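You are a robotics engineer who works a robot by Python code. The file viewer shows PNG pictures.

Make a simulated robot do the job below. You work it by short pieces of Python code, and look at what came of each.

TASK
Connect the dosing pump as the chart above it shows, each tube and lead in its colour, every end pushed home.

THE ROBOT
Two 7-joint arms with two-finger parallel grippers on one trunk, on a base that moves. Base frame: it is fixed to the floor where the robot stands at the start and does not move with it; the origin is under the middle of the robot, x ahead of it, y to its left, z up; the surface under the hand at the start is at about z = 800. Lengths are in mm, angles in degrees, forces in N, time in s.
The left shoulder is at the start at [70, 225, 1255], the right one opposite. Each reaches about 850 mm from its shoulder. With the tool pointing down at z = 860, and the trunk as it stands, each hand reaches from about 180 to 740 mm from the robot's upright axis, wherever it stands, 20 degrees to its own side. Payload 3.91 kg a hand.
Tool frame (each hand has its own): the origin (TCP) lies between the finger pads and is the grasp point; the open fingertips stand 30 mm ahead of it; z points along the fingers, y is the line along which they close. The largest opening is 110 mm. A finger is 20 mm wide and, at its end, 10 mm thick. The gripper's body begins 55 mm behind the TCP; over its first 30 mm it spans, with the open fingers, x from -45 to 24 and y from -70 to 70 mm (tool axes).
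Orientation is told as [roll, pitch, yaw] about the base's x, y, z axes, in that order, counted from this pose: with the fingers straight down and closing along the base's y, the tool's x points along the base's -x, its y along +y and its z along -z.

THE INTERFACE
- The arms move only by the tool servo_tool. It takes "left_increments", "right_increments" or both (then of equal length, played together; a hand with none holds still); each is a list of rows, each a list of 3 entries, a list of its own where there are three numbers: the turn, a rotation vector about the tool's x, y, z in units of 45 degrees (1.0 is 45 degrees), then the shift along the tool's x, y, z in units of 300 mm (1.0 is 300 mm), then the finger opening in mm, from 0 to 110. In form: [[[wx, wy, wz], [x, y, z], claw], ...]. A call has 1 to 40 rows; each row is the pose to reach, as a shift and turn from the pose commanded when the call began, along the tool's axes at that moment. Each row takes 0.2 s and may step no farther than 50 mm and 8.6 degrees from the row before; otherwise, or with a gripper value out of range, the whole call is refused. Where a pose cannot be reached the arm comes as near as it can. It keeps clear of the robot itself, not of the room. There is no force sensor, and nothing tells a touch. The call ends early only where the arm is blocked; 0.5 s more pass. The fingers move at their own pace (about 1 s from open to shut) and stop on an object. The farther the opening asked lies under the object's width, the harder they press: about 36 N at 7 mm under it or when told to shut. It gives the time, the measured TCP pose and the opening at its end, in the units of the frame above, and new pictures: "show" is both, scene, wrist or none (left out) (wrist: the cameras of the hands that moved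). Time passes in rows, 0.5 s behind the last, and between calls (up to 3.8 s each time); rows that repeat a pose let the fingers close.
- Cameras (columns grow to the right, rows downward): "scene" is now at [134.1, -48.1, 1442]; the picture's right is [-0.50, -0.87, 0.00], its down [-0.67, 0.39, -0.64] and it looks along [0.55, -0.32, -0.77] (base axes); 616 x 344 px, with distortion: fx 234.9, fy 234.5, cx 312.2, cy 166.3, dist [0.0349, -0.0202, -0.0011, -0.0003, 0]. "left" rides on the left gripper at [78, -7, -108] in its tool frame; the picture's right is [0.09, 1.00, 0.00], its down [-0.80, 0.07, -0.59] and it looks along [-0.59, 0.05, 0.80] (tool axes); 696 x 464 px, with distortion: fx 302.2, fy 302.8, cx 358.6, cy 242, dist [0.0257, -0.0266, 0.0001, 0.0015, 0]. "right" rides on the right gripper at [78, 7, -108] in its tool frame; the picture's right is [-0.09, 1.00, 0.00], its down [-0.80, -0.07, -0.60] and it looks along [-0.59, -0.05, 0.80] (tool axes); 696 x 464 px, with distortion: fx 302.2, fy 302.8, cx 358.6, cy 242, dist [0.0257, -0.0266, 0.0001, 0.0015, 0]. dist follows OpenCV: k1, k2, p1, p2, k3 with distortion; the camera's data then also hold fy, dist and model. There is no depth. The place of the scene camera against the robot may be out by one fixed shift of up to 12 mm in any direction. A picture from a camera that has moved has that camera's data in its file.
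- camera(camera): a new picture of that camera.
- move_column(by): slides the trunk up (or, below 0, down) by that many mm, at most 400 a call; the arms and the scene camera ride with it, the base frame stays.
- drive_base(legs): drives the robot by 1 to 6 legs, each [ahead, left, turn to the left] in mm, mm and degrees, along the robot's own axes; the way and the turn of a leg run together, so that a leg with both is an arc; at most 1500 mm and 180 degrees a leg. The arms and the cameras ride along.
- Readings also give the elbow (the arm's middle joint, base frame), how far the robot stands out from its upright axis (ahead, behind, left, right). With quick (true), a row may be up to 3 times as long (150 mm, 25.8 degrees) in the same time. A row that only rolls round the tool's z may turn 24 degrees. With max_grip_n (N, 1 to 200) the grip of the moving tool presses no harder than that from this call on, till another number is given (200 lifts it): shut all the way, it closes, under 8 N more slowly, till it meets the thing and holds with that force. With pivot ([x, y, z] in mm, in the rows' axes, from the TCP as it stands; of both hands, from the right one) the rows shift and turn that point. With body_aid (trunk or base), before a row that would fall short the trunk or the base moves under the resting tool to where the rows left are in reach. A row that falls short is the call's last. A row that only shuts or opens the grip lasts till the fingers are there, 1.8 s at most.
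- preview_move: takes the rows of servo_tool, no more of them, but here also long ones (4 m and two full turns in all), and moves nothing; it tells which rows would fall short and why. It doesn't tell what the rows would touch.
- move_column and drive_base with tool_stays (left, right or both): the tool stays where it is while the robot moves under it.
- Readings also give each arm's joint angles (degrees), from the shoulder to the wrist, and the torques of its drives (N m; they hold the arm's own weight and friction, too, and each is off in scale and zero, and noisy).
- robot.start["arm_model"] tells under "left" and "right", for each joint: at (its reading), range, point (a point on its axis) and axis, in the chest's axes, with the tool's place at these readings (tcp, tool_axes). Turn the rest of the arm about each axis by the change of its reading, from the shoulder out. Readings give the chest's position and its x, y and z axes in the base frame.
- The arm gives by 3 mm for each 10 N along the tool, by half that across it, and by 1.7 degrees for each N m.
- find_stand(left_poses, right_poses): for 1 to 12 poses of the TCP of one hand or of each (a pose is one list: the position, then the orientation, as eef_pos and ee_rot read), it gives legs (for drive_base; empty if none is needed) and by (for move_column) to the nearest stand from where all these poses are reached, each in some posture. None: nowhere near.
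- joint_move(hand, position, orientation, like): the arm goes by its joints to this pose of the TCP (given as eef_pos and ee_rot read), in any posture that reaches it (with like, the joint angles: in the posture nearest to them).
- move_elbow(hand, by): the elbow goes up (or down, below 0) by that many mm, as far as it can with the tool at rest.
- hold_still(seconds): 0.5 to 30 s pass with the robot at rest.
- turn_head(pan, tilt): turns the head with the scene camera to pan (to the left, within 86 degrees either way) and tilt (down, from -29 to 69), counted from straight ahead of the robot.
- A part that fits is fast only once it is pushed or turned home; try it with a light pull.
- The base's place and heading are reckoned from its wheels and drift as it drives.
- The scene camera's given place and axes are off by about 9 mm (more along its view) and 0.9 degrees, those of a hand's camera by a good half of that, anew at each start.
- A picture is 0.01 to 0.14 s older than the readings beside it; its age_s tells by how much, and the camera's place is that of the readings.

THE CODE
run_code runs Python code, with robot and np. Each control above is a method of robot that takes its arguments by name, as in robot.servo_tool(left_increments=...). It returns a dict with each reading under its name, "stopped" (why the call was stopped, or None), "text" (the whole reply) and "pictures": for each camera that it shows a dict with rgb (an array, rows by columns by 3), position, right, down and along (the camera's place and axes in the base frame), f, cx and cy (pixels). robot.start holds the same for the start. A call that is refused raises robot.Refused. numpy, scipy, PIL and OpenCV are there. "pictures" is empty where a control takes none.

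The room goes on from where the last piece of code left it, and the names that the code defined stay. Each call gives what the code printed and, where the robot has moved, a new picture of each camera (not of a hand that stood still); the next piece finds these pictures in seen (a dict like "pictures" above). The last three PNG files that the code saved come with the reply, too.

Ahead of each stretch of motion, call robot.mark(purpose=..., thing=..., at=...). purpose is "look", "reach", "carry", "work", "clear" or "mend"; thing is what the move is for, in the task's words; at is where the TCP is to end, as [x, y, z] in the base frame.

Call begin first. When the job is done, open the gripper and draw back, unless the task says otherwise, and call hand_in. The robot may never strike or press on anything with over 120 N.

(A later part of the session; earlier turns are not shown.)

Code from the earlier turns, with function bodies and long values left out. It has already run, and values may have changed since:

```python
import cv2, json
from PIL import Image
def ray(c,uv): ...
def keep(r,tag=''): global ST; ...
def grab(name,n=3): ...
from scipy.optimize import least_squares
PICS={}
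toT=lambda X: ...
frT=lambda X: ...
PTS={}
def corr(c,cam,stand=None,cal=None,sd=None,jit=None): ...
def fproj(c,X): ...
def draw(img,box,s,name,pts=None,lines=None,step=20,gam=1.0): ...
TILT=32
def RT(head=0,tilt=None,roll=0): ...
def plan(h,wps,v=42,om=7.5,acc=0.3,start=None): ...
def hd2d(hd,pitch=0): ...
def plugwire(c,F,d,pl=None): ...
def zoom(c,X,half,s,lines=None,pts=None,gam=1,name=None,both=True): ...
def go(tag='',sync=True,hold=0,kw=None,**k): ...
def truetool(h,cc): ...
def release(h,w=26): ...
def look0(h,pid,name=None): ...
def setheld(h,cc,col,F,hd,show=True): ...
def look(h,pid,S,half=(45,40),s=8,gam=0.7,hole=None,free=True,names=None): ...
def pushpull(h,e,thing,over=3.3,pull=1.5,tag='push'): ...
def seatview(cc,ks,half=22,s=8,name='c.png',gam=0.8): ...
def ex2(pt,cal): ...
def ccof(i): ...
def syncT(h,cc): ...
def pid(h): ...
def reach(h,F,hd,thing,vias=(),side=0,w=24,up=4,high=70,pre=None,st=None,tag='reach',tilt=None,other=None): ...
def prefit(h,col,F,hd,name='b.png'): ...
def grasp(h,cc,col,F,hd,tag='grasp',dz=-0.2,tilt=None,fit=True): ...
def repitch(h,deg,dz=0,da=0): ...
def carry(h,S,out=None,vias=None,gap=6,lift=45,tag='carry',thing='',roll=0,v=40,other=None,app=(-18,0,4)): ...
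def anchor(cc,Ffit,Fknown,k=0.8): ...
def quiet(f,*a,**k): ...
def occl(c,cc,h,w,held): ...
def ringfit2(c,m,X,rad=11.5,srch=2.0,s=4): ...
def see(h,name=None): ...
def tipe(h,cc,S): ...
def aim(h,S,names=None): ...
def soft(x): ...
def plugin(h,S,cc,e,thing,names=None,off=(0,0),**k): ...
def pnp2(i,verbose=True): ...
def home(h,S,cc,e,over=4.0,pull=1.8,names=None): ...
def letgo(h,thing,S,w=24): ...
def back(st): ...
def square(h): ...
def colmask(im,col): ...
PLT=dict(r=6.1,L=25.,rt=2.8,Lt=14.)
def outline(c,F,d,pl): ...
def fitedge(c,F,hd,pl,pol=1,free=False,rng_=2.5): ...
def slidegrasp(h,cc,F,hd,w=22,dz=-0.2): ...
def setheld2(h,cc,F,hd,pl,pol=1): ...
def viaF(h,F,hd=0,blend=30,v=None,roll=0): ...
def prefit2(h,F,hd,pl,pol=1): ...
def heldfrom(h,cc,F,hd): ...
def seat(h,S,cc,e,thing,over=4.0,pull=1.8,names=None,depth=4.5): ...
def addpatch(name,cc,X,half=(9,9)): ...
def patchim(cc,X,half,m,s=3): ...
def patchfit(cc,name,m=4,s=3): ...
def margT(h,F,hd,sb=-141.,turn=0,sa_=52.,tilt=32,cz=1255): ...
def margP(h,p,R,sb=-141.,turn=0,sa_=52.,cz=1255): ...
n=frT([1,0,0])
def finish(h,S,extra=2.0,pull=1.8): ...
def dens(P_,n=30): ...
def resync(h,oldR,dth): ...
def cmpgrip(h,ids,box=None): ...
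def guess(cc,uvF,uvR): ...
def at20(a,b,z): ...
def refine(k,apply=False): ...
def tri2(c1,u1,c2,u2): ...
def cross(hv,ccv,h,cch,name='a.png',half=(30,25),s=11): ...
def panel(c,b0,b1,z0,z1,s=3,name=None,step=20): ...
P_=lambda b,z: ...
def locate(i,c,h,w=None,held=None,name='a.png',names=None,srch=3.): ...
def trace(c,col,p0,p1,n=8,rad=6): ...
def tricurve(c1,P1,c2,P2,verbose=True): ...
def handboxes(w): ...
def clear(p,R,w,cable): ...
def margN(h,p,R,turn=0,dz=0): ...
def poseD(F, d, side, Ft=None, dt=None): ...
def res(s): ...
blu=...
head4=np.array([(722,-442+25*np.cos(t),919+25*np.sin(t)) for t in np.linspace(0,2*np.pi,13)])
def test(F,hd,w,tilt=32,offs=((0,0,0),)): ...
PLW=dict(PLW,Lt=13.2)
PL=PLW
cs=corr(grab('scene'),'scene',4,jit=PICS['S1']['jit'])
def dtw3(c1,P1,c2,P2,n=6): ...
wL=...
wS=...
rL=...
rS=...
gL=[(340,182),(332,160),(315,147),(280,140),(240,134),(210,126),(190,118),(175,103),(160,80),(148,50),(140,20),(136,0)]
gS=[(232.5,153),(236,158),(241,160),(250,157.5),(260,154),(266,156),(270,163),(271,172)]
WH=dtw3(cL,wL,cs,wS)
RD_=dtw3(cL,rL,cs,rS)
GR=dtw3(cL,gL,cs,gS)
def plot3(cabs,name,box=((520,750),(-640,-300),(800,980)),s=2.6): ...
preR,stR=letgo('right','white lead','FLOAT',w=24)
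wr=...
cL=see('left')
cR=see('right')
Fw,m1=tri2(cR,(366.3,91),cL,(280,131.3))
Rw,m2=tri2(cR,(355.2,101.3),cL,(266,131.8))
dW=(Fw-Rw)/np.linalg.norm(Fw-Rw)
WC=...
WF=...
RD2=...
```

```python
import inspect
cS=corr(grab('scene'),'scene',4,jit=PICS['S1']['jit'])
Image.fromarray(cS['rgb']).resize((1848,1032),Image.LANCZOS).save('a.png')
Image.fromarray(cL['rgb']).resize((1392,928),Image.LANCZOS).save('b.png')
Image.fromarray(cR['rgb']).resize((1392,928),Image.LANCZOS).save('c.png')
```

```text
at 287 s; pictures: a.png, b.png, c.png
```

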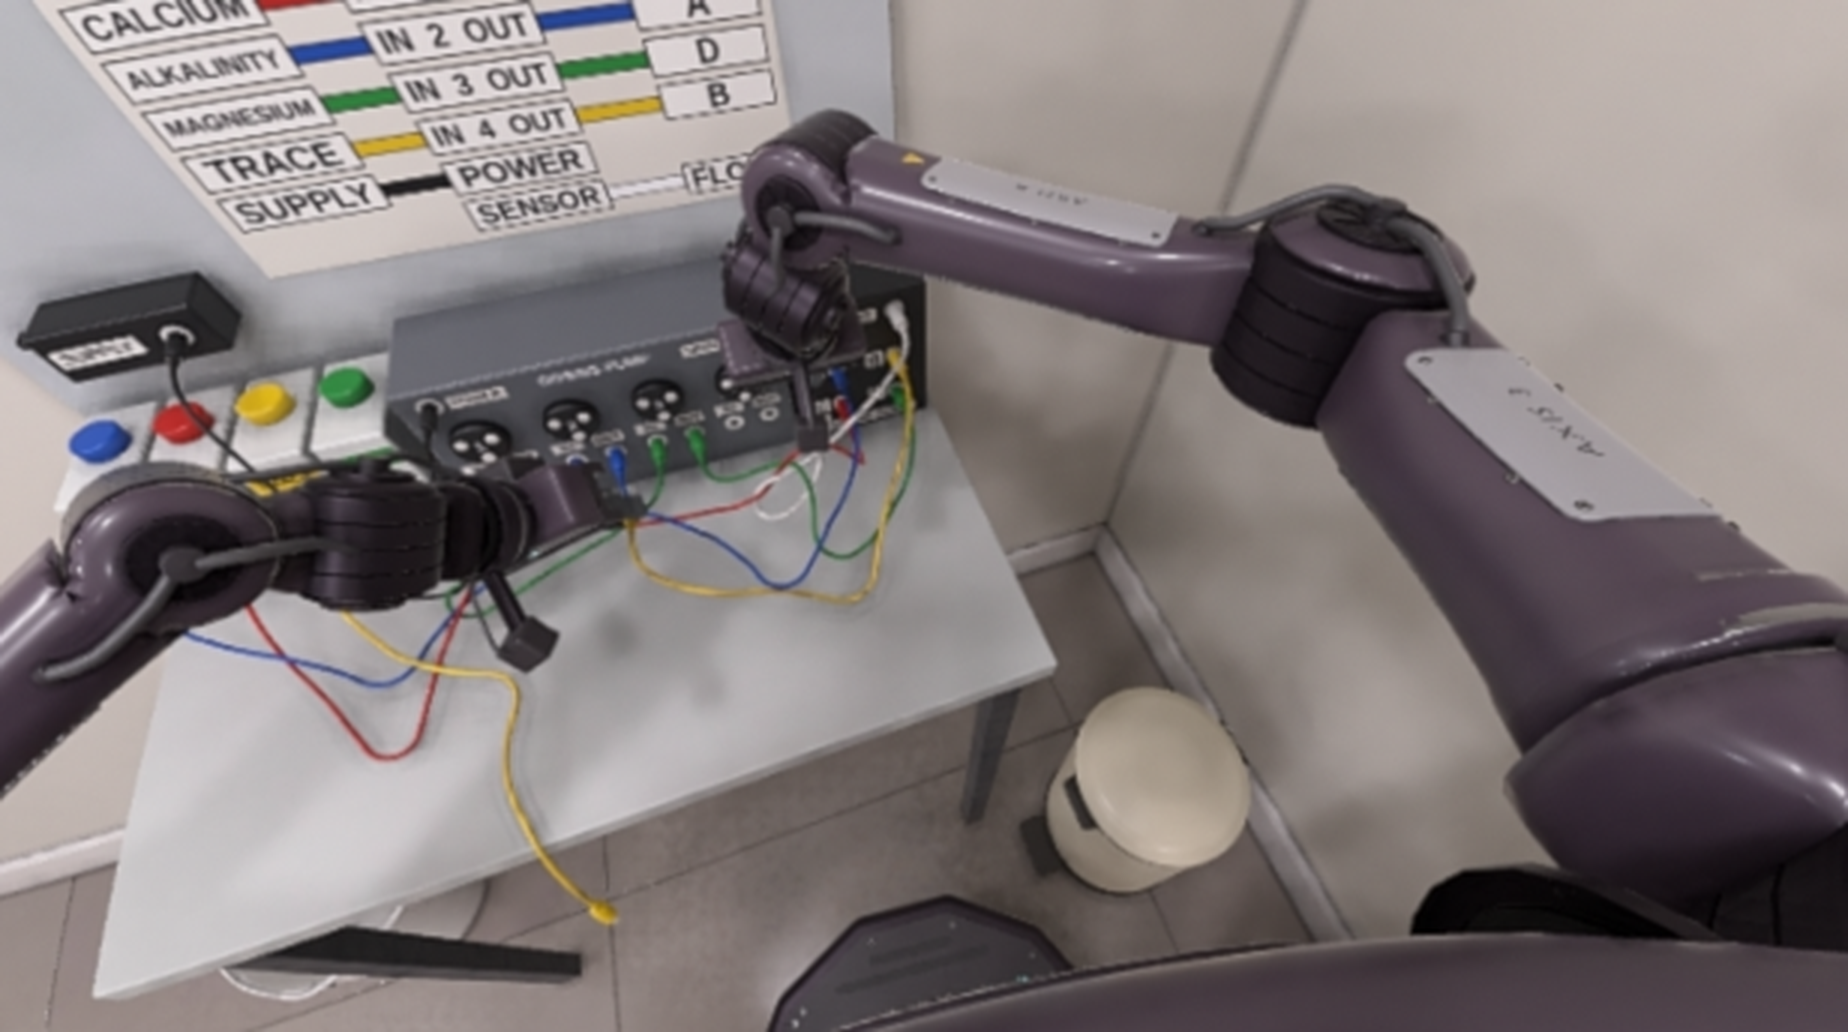

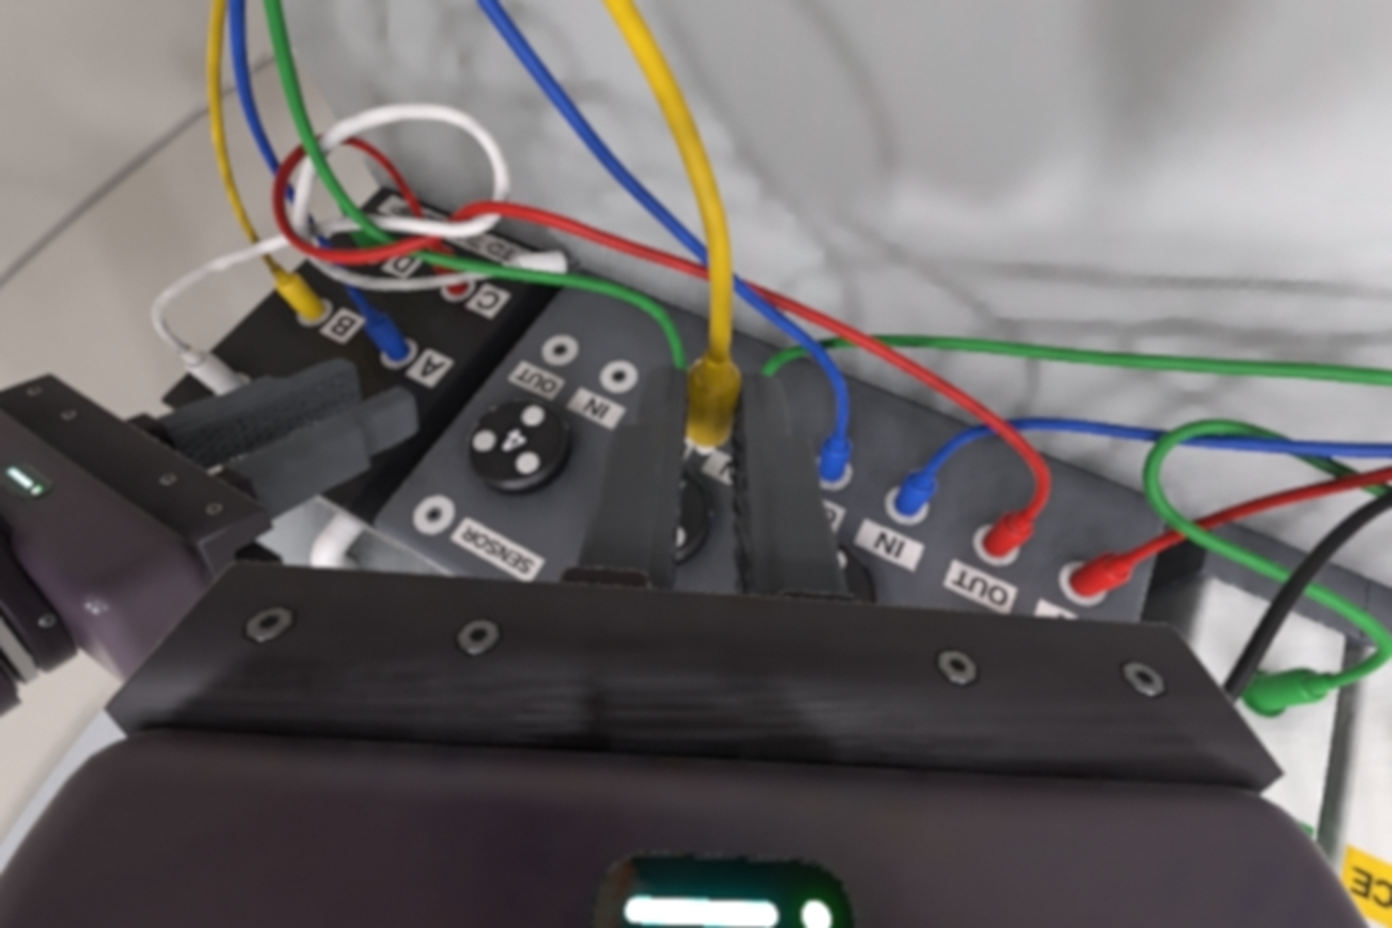

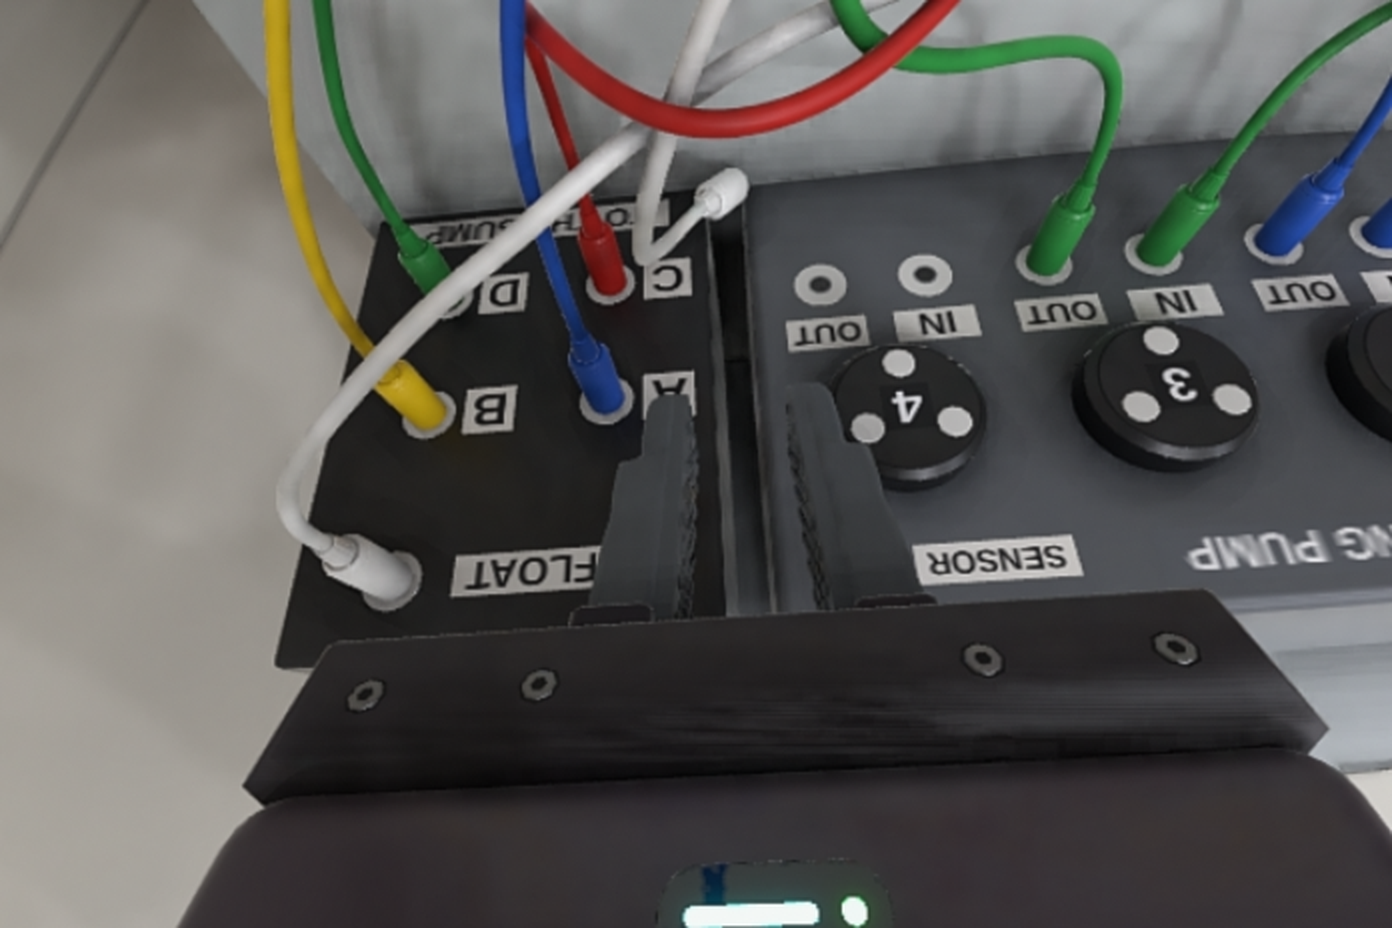

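```python
print(PLW,PLT,PL, TILT)
a=draw(cR['rgb'],(330,70,390,130),12,None,step=10,gam=0.9);b=draw(cL['rgb'],(240,100,300,160),12,None,step=10,gam=0.9)
Image.fromarray(np.hstack([a,b])).save('a.png')
print(toT(cR['position']),toT(cL['position']))
```

```text
{'r': 6.1, 'L': 25.0, 'rt': 1.75, 'Lt': 13.2} {'r': 6.1, 'L': 25.0, 'rt': 2.8, 'Lt': 14.0} {'r': 6.1, 'L': 25.0, 'rt': 1.75, 'Lt': 13.2} 32
[ 563.6 -491.9 1015.5] [ 476.5 -278.9  993.1]
at 287 s; pictures: a.png
```

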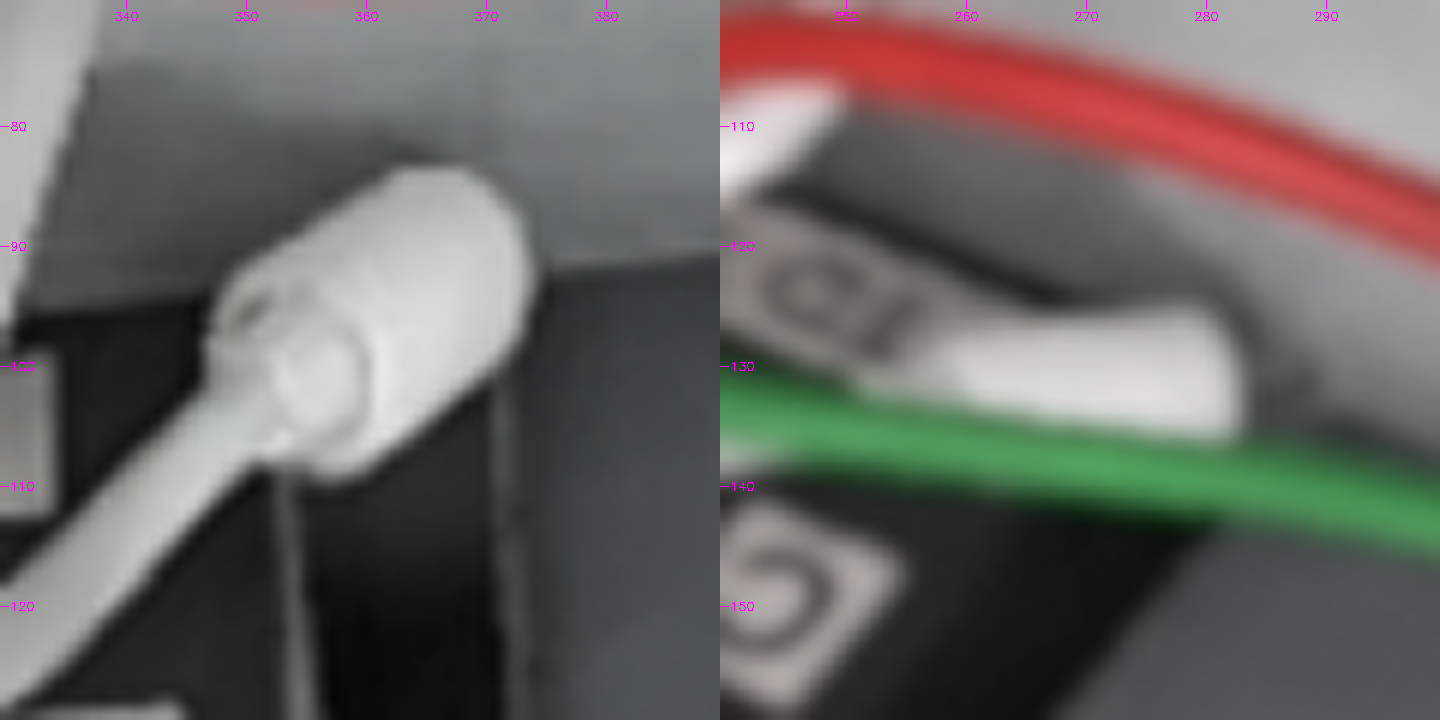

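```python
def d_of(az,el): return hd2d(az,el)
def resW(x):
    F=frT(x[:3]);d=d_of(x[3],x[4]);Rr=F-25*d
    a=fproj(cR,np.array([F,Rr]));b=fproj(cL,np.array([F,Rr]))
    return np.r_[(a[0]-[366.3,91])/.4,(a[1]-[355.0,100.8])/.4,(b[0]-[280.5,131.0])/.7,(b[1,1]-132.0)/.7,(b[1,0]-262)/3]
o=least_squares(resW,[734,-490,812,40,-55]);print(o.x,o.fun.round(1));FW=frT(o.x[:3]);dW=d_of(*o.x[3:]);print('d',toT(dW).round(3),'tip',toT(FW+13.2*dW),'rear',toT(FW-25*dW))
a=draw(cR['rgb'],(330,70,390,130),12,None,step=10,gam=0.9,lines=plugwire(cR,FW,dW,PLW));b=draw(cL['rgb'],(240,100,300,160),12,None,step=10,gam=0.9,lines=plugwire(cL,FW,dW,PLW))
Image.fromarray(np.hstack([a,b])).save('a.png')
```

```text
[ 734.8 -490.5  811.3   40.2  -56.5] [ 0.   0.2 -0.4 -0.8  0.2 -0.5  2.3 -0.5]
d [ 0.4  0.4 -0.8] tip [ 740.4 -485.8  800.3] rear [ 724.3 -499.4  832.2]
at 287 s; pictures: a.png
```

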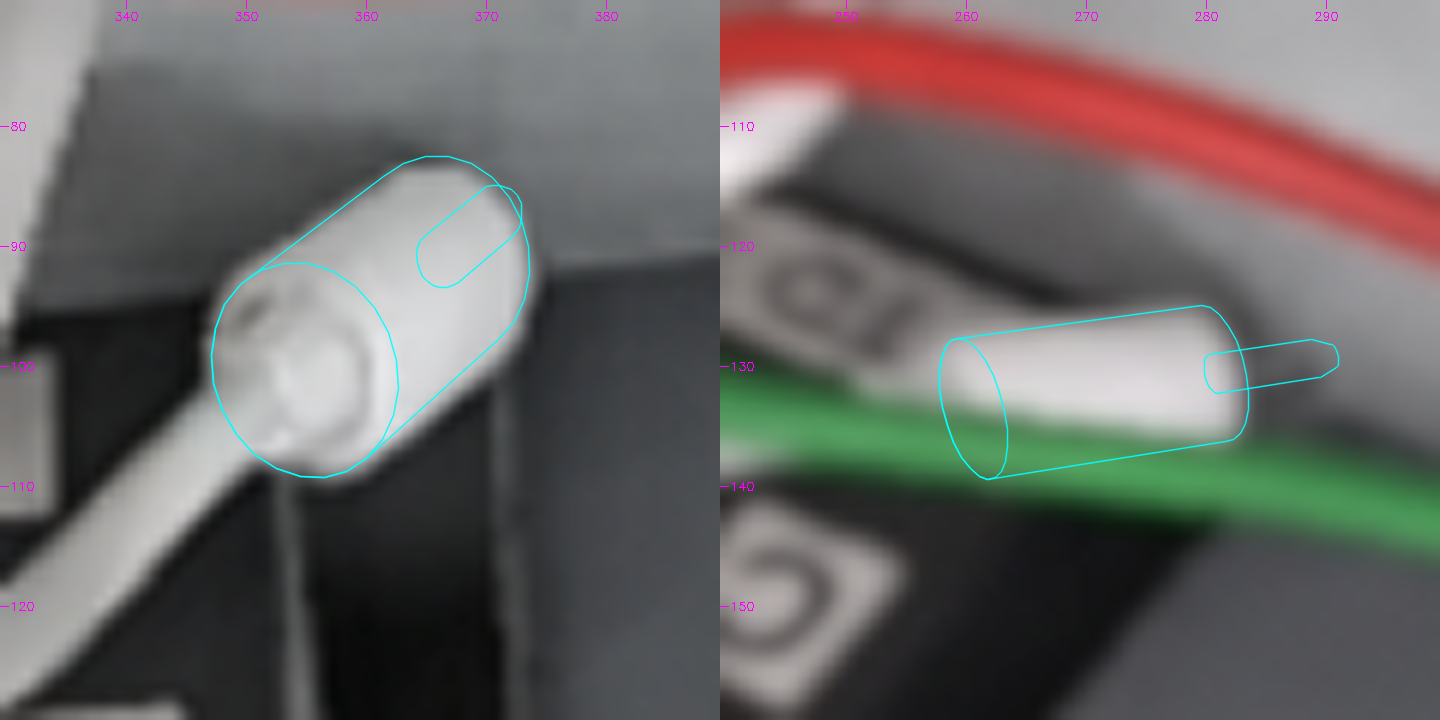

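```python
print(ST['right_joint angles'],ST['left_joint angles'],[j['range'] for j in robot.start['arm_model']['right']['joints']] if 'joints' in robot.start['arm_model']['right'] else robot.start['arm_model']['right'])
for tl in (60,70,80,90,100):
    out=[]
    for roll in (-180,-135,-90,-60,-30,0,30,60,90,135):
        R=RT(0,tl,roll);dt_=R.T@n;Ft_=np.array([0,0,26.])+dt_*18
        p=PTS['SENSOR']-R@Ft_
        m=margN('right',p,R);out.append((roll,m[0],None if m[1] is None else m[1][-3:]))
    print(tl,out)
```

```text
[79.3, 12.4, -83.5, 70.7, -68.6, -33.6, 132.9] [34.9, 59.9, -45.2, 114.6, -50.5, -24.7, 122.2] {'at': [-5.24, 131.85, 21.66, 116.62, -79.78, 42.67, 130.95], 'range': [[-66.0, 170.0], [-23.0, 147.0], [-147.0, 147.0], [2.0, 144.0], [-84.0, 84.0], [-115.0, 115.0], [-172.0, 172.0]], 'point': [[66.5, -153.5, 0.6], [66.5, -223.5, 0.7], [71.8, -290.4, 60.5], [103.2, -441.7, 204.1], [347.3, -295.0, 181.5], [380.9, -333.5, 126.5], [381.1, -333.5, 71.5]], 'axis': [[0.0, -1.0, 0.0012], [-0.9961, 0.0001, 0.0886], [0.0591, -0.7441, 0.6655], [-0.3064, 0.621, 0.7215], [0.4785, -0.5547, 0.6806], [0.7555, 0.6551, 0.0028], [0.0046, -0.0011, -1.0]], 'slides': [False, False, False, False, False, False, False], 'tcp': [381.8, -333.7, -63.5], 'tool_axes': [[-1.0, 0.0004, -0.0046], [0.0004, 1.0, -0.0011], [0.0046, -0.0011, -1.0]]}
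60 [(-180, 5, [61, 39, -143]), (-135, 5, [-9, -96, 13]), (-90, 13, [27, -93, 8]), (-60, 20, [-31, -87, 74]), (-30, 32, [-23, -77, 83]), (0, 42, [-12, -62, 92]), (30, 49, [-3, -43, 101]), (60, 49, [3, -22, 111]), (90, 42, [5, 0, 121]), (135, 19, [-5, 30, 132])]
70 [(-180, 16, [68, -1, -137]), (-135, 8, [-32, -91, 34]), (-90, 17, [57, -83, -18]), (-60, 25, [-13, -83, 67]), (-30, 34, [7, -74, 70]), (0, 42, [15, -62, 82]), (30, 47, [21, -45, 93]), (60, 46, [22, -26, 104]), (90, 39, [19, -7, 118]), (135, 18, [7, 18, 134])]
80 [(-180, 19, [65, -22, -138]), (-135, 21, [63, -13, -109]), (-90, 17, [59, -15, -75]), (-60, 20, [64, -50, -20]), (-30, 32, [44, -66, 43]), (0, 38, [45, -55, 60]), (30, 41, [43, -47, 89]), (60, 41, [41, -30, 101]), (90, 35, [35, -13, 115]), (135, 17, [65, -48, -155])]
90 [(-180, 24, [60, -39, -135]), (-135, 30, [52, -22, -108]), (-90, 24, [60, -39, -44]), (-60, 27, [57, -31, -23]), (-30, 30, [53, -23, -2]), (0, 27, [47, -16, 19]), (30, 27, [57, -31, 67]), (60, 31, [53, -24, 89]), (90, 29, [51, -20, 115]), (135, 16, [34, -4, 136])]
100 [(-180, 38, [45, -55, -119]), (-135, 41, [43, -46, -72]), (-90, 36, [48, -28, -42]), (-60, 35, [49, -16, -21]), (-30, 30, [50, -6, -1]), (0, 23, [50, 1, 21]), (30, 19, [65, -17, 63]), (60, 20, [64, -17, 86]), (90, 19, [62, -21, 110]), (135, 20, [9, -76, -107])]
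at 287 s; pictures: none, as the robot has not moved
```

```python
redC=np.array([(742,-540,849),(707,-540,848),(652,-539,854),(631,-522,902),(637,-490,915),(610,-423,894),(632,-357,868)],float)
grn=np.array([(700,-382,859),(661,-425,872),(630,-469,903),(589,-477,899)],float)
plugA=np.array([(742,-540,905),(716,-540,905),(709,-540,903)],float)
bluA=np.array([(709,-540,901),(700,-539,899),(649,-535,884),(597,-519,858)],float)
wcord=np.array([(720,-503,840),(700,-510,870),(673,-513,904),(652,-509,913),(635,-500,908)],float)
wfl=np.array([(633,-477,896),(643,-529,926),(660,-564,942),(703,-604,960)],float)
def tippose(T_,tl,roll,hd=0):
    R=RT(hd,tl,roll);return frT(T_)-R@[0,0,30.],R
def cl(T_,tl,roll,w,hd=0):
    p,R=tippose(T_,tl,roll,hd);cam=toT(p+R@[78,7,-108.]);fe=[toT(p+R@[-45,y,-55.]).round().tolist() for y in(-70,70)]
    print(T_,tl,roll,'A',min(clear(p,R,w,plugA)),'blue',clear(p,R,w,bluA),'red',min(clear(p,R,w,redC)),'grn',min(clear(p,R,w,grn)),'wh',clear(p,R,w,wcord),'wfl',min(clear(p,R,w,wfl)),'head',clear(p,R,w,head4)[-1],'cam',cam.round().tolist(),fe,margN('right',p,R)[0])
for roll in(0,-6,-12):
    cl([726,-494,819],28,roll,36);cl([714,-492,813],21,roll,12)
```

```text
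[726, -494, 819] 28 0 A 1 blue [86, 61, 59, 6, 23, -7] red 8 grn 8 wh [25, 7, 25, -2, -8, -17] wfl -15 head -4 cam [592.0, -487.0, 904.0] [[726.0, -564.0, 915.0], [726.0, -424.0, 915.0]] 28
[714, -492, 813] 21 0 A -3 blue [81, 70, 49, 19, 37, -5] red 9 grn 7 wh [16, 4, 16, -7, 5, -18] wfl -13 head -4 cam [592.0, -485.0, 914.0] [[726.0, -562.0, 908.0], [726.0, -422.0, 908.0]] 23
[726, -494, 819] 28 -6 A 6 blue [89, 60, 66, 13, 31, -2] red 8 grn 3 wh [27, 5, 27, -8, -8, -16] wfl -9 head -5 cam [592.0, -478.0, 903.0] [[726.0, -554.0, 922.0], [726.0, -414.0, 907.0]] 25
[714, -492, 813] 21 -6 A 2 blue [83, 69, 57, 27, 45, -1] red 9 grn 2 wh [18, 3, 18, -3, 7, -16] wfl -6 head -5 cam [592.0, -474.0, 913.0] [[726.0, -552.0, 915.0], [726.0, -412.0, 901.0]] 20
[726, -494, 819] 28 -12 A 11 blue [92, 59, 73, 20, 38, 3] red 8 grn -3 wh [29, 2, 29, -10, -7, -14] wfl -3 head -5 cam [592.0, -469.0, 901.0] [[726.0, -542.0, 928.0], [726.0, -406.0, 899.0]] 21
[714, -492, 813] 21 -12 A 8 blue [85, 70, 64, 34, 52, 5] red 10 grn -2 wh [21, 2, 21, -2, 9, -14] wfl -1 head -5 cam [592.0, -464.0, 910.0] [[726.0, -541.0, 921.0], [726.0, -404.0, 892.0]] 17
at 287 s; pictures: none, as the robot has not moved
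```

```python
syncT('right',cR);PL=PLW
w1=tippose([713,-497,898],30,-9);w2=tippose([722,-497,858],30,-9);w3=tippose([724,-497,836],30,-9)
for T_ in([713,-497,898],[718,-497,876],[722,-497,858],[724,-497,836],[727,-496,819]): cl(T_,30,-9,38)
robot.mark(purpose="reach",thing="white sensor lead, free end",at=w3[0].tolist())
r=go('reachW2',sync=False,right=plan('right',[(*w1,38,15,24),(*w2,38,10,18),(*w3,38,0,12)]))
cR=see('right');cL=see('left')
a=zoom(cR,FW-dW*12,(50,45),7,plugwire(cR,FW,dW,PLW),gam=0.8);b=zoom(cL,FW-dW*12,(50,45),7,plugwire(cL,FW,dW,PLW),gam=0.8)
Image.fromarray(np.vstack([a,b])).save('a.png')
```

```text
[713, -497, 898] 30 -9 A 12 blue [59, 11, 61, 18, 21, 76] red 44 grn 50 wh [34, 18, 39, 21, 18, 47] wfl 29 head 41 cam [576.0, -477.0, 976.0] [[709.0, -551.0, 1004.0], [709.0, -413.0, 982.0]] 24
[718, -497, 876] 30 -9 A 8 blue [62, 14, 61, 6, 24, 54] red 26 grn 37 wh [28, 10, 34, 11, 8, 25] wfl 7 head 19 cam [581.0, -477.0, 954.0] [[714.0, -551.0, 982.0], [714.0, -413.0, 960.0]] 26
[722, -497, 858] 30 -9 A 11 blue [67, 24, 64, 8, 26, 36] red 15 grn 26 wh [24, 4, 31, 4, 1, 9] wfl -2 head 2 cam [585.0, -477.0, 936.0] [[718.0, -551.0, 964.0], [718.0, -413.0, 942.0]] 27
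[724, -497, 836] 30 -9 A 15 blue [78, 42, 66, 10, 28, 15] red 9 grn 10 wh [24, 5, 27, -4, -9, -7] wfl -8 head 0 cam [587.0, -477.0, 914.0] [[720.0, -551.0, 942.0], [720.0, -413.0, 920.0]] 26
[727, -496, 819] 30 -9 A 8 blue [90, 58, 69, 13, 31, -1] red 4 grn -2 wh [27, 6, 27, -9, -9, -17] wfl -9 head -3 cam [590.0, -476.0, 897.0] [[723.0, -550.0, 925.0], [723.0, -412.0, 903.0]] 25
reachW2 rows 7
stopped None t 288.7 chest z 1253.0
right tcpT [ 708.3 -496.6  861.1] act-cmd [-0.66, -3.69, -0.58] rot [-0.0, 0.03, -0.39] read-cam [ 2.1 -0.1 -0.2] w 37.3 q [74, 1, -94, 50, -56, -35, 122]
  | right joints allow a turn about the tool's z of: [170.0, -330.0]
pnp R96 shift [0.15, 1.61, 1.14] rot [0.01, -0.05, 0.01] {'lD': 0.0}
R96 true-cmd [-1.24, 2.61, 0.66]
pnp L110 shift [-0.59, 0.07, 0.27] rot [0.06, -0.06, -0.0] {'IN4': 0.14, 'OUT4': 0.03, 'SENSOR': 0.05}
pnp L110 shift [-0.68, -0.09, -0.25] rot [-0.01, -0.11, 0.04] {'IN4': 0.18, 'OUT4': 0.06, 'SENSOR': 0.11, 'lI2': 0.11, 'lI4': 0.19, 'lO1': 0.11, 'lS': 0.16}
L110 true-cmd [-1.24, -1.26, -1.43]
at 289 s; pictures: scene, right, a.png
```

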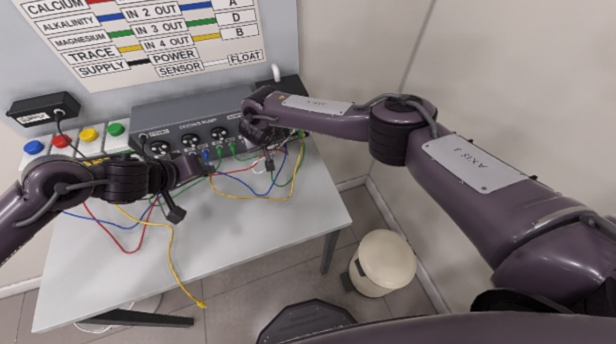

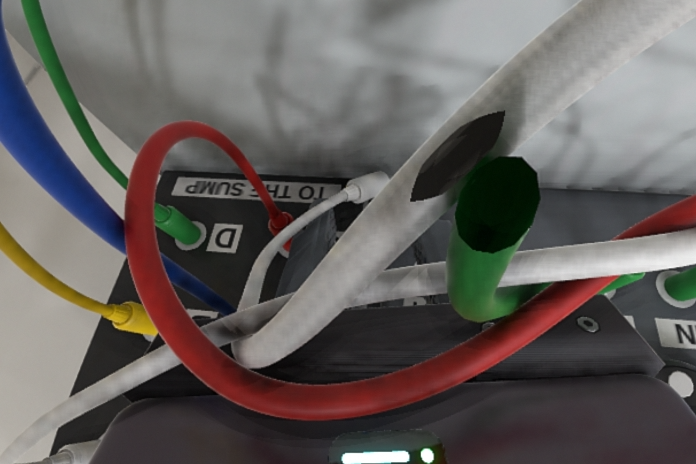

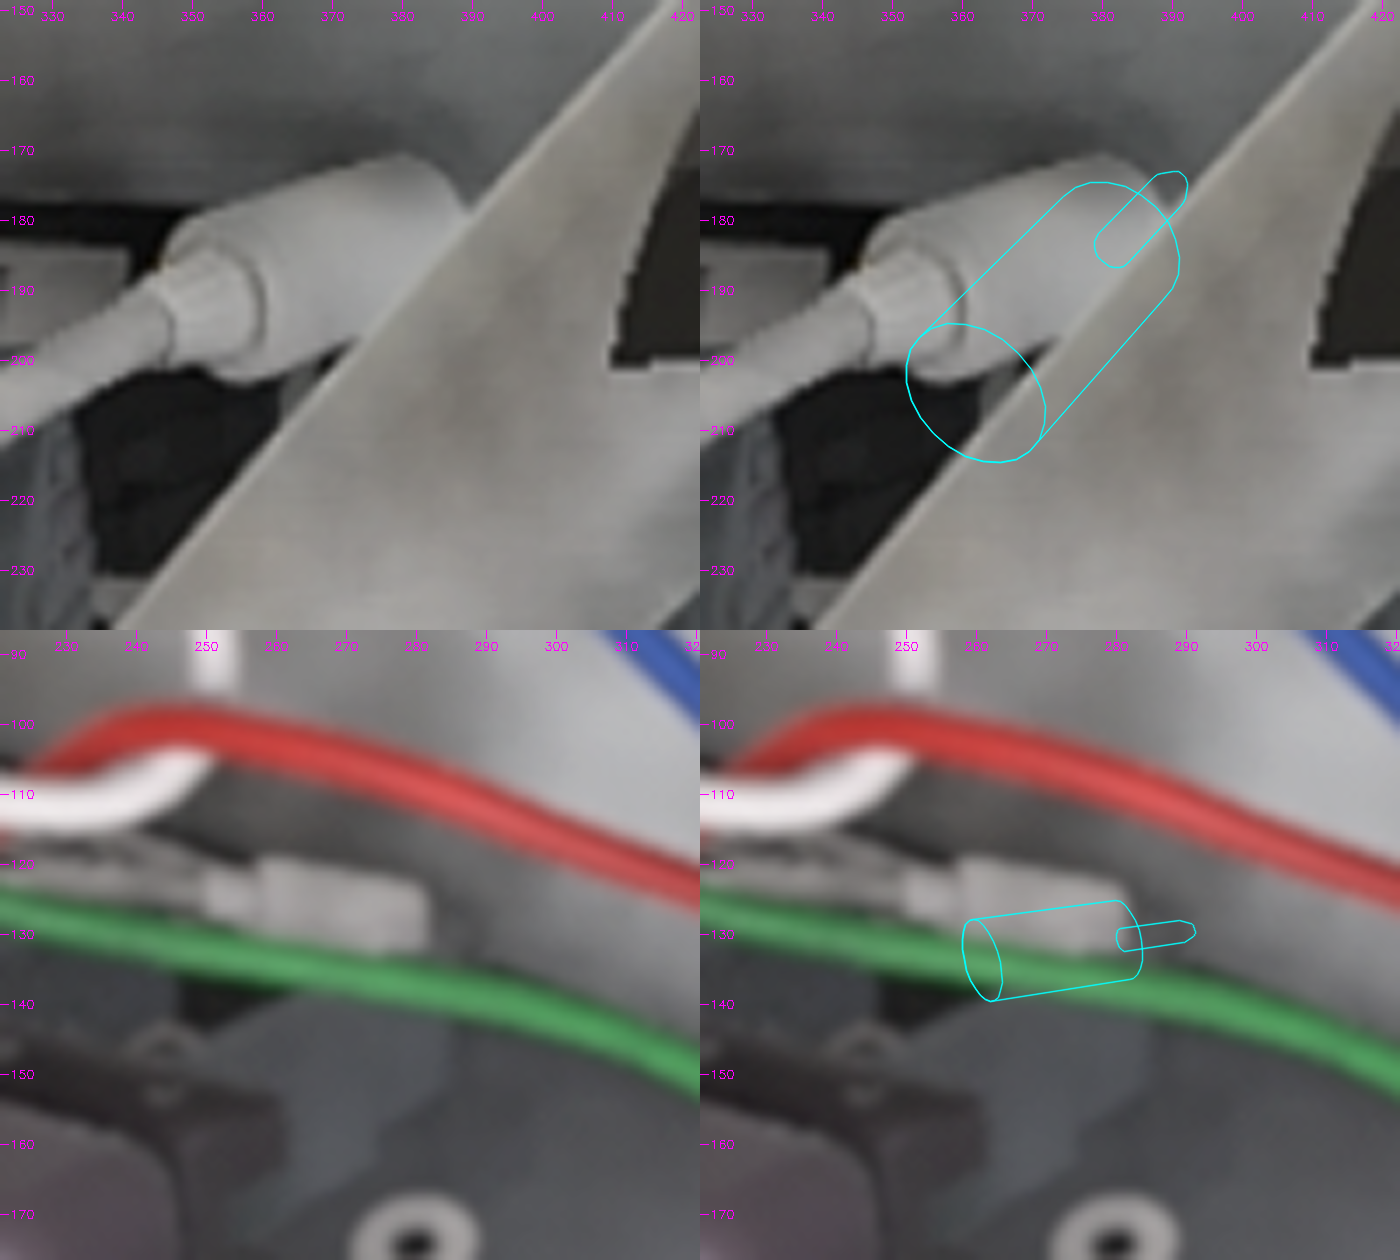

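```python
def fitW(c1,f1,r1,c2,f2,r2,x0):
    def res(x):
        F=frT(x[:3]);d=hd2d(x[3],x[4]);Rr=F-25*d
        a=fproj(c1,np.array([F,Rr]));b=fproj(c2,np.array([F,Rr]))
        return np.r_[(a[0]-f1)/.6,(a[1]-r1)/.6,(b[0]-f2)/.6,(b[1]-r2)/.6]
    o=least_squares(res,x0);F=frT(o.x[:3]);d=hd2d(*o.x[3:]);print(o.x.round(1),o.fun.round(1),'d',(toT(d*100)/100).round(3),'tip',toT(F+13.2*d),'rear',toT(F-25*d));return F,d
FW,dW=fitW(cR,[378.5,180.8],[355.5,191.3],cL,[279.5,128],[259,124.7],[734,-490,812,40,-45])
a=zoom(cR,FW-dW*12,(50,45),7,plugwire(cR,FW,dW,PLW),gam=0.8);b=zoom(cL,FW-dW*12,(50,45),7,plugwire(cL,FW,dW,PLW),gam=0.8)
Image.fromarray(np.vstack([a,b])).save('a.png')
Image.fromarray(cL['rgb']).resize((1392,928),Image.LANCZOS).save('b.png')
Image.fromarray(cR['rgb']).resize((1392,928),Image.LANCZOS).save('c.png')
p,R=truetool('right',cR);print(toT(p),toT(p+R@[0,0,30]),'Ft',((FW-p)@R).round(1),'rear',((FW-25*dW-p)@R).round(1),(dW@R).round(2))
```

```text
[ 732.5 -492.3  810.6   34.9  -43.5] [ 0.  -0.3  0.1 -0.7 -0.3  0.5 -0.6  1.2] d [ 0.6  0.4 -0.7] tip [ 740.4 -486.8  801.5] rear [ 717.7 -502.7  827.8]
[ 707.8 -490.3  862.3] [ 722.7 -494.5  836.7] Ft [ 4.2  6.3 56.9] rear [ 9.3 -6.7 36.2] [-0.2  0.5  0.8]
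at 289 s; pictures: a.png, b.png, c.png
```

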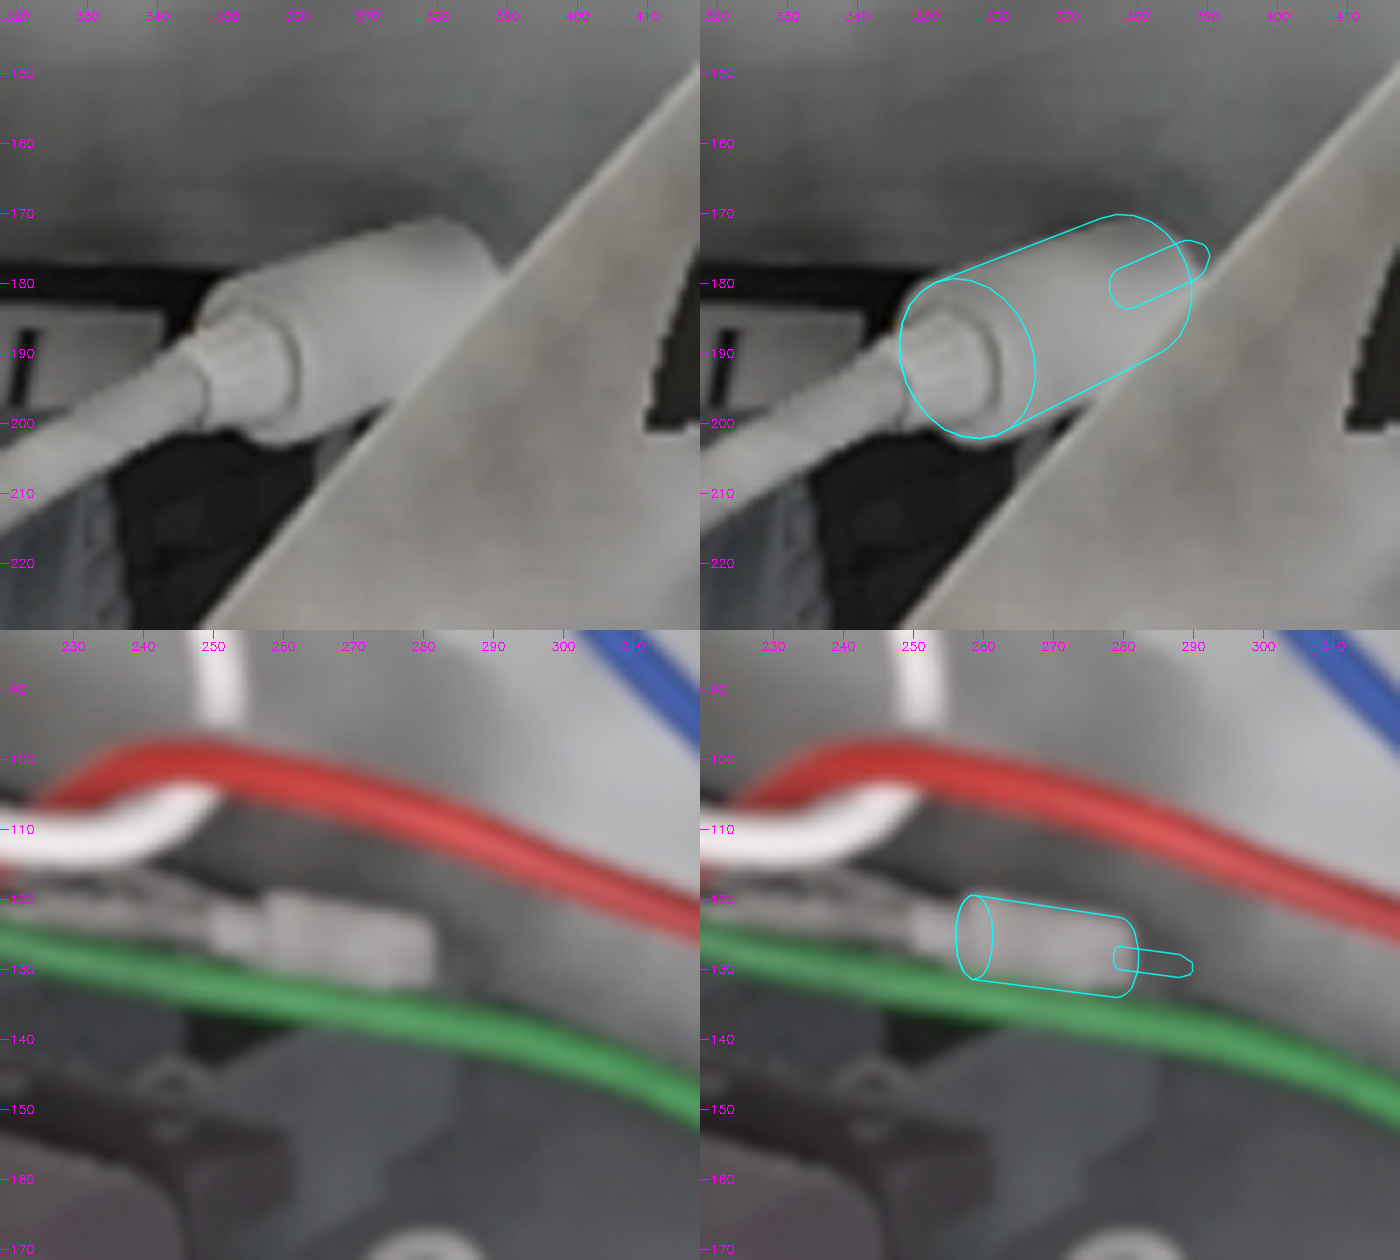

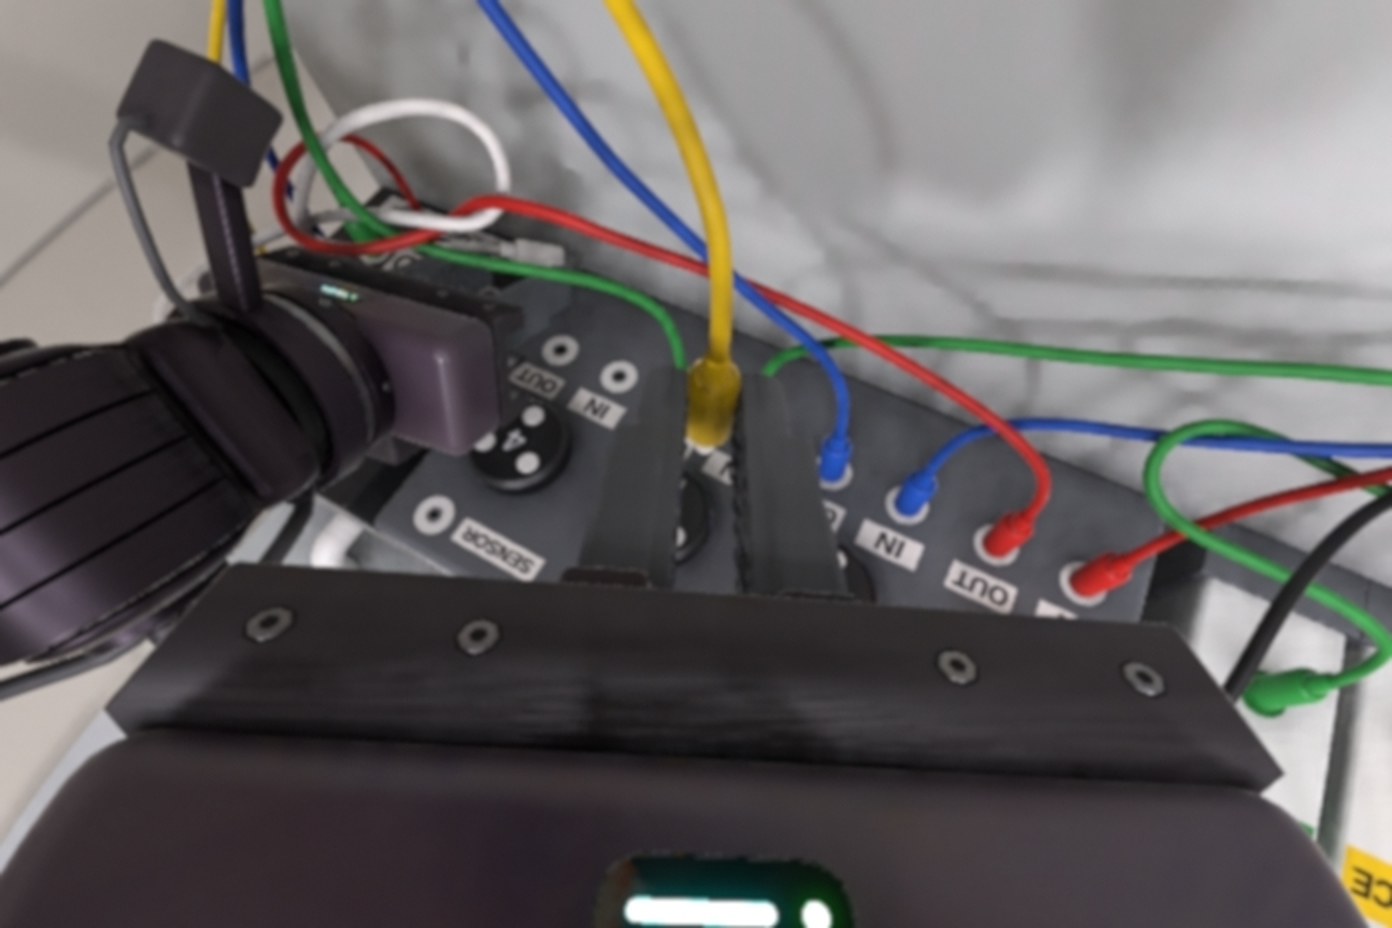

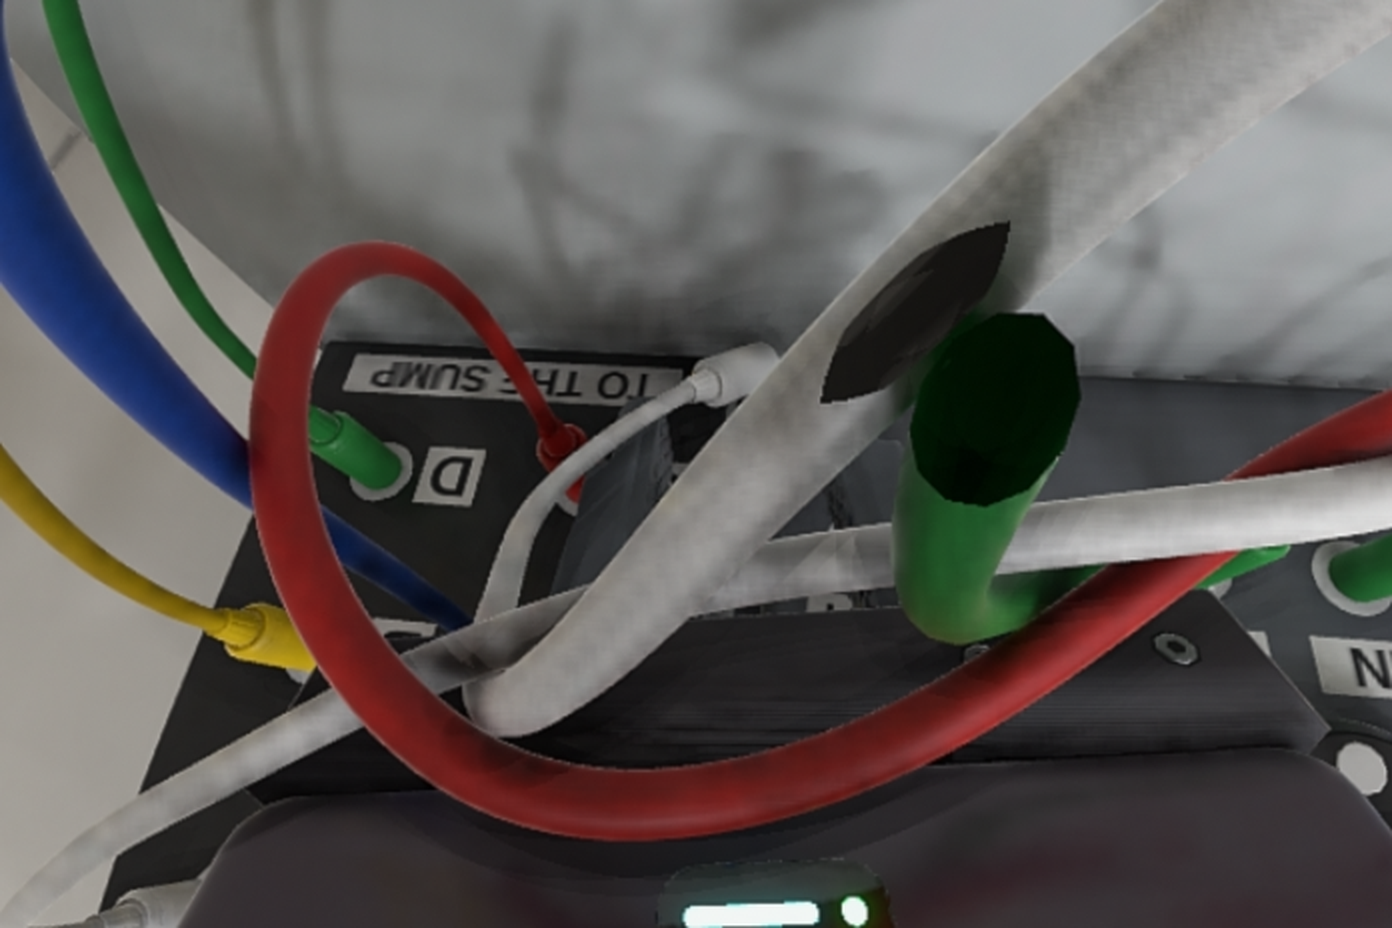

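```python
syncT('right',cR)
cl([721,-498,814],29,-10,36)
w3=tippose([721,-498,814],29,-10)
robot.mark(purpose="reach",thing="white sensor lead, free end",at=w3[0].tolist())
r=go('astride',sync=False,right=plan('right',[(*w3,37,0,9)]))
cR=see('right');cL=see('left')
a=zoom(cR,FW-dW*12,(50,45),7,plugwire(cR,FW,dW,PLW),gam=0.8);b=zoom(cL,FW-dW*12,(50,45),7,plugwire(cL,FW,dW,PLW),gam=0.8)
Image.fromarray(np.vstack([a,b])).save('a.png')
Image.fromarray(cL['rgb']).resize((1392,928),Image.LANCZOS).save('b.png')
```

```text
[721, -498, 814] 29 -10 A 7 blue [91, 61, 67, 13, 31, -3] red -1 grn -7 wh [25, 7, 25, -8, -3, -21] wfl -13 head 1 cam [586.0, -477.0, 894.0] [[719.0, -550.0, 921.0], [719.0, -412.0, 897.0]] 24
astride rows 3
stopped None t 289.7 chest z 1253.0
right tcpT [ 707.4 -500.1  836.2] act-cmd [0.95, -6.71, -3.68] rot [-0.34, 0.37, -0.03] read-cam [1.6 0.3 1.2] w 37.3 q [72, -1, -96, 46, -54, -35, 120]
  | right joints allow a turn about the tool's z of: [170.0, -330.0]
R97 true-cmd [0.28, -0.61, -2.37]
pnp L111 shift [-0.8, 0.24, 0.44] rot [0.05, -0.05, -0.01] {'IN4': 0.18, 'SENSOR': 0.04}
pnp L111 shift [-0.7, 0.04, -0.03] rot [-0.03, -0.08, 0.02] {'IN4': 0.29, 'SENSOR': 0.1, 'lI2': 0.1, 'lI4': 0.22, 'lO1': 0.09, 'lS': 0.15}
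L111 true-cmd [-1.22, -0.98, -1.33]
at 290 s; pictures: scene, right, a.png, b.png
```

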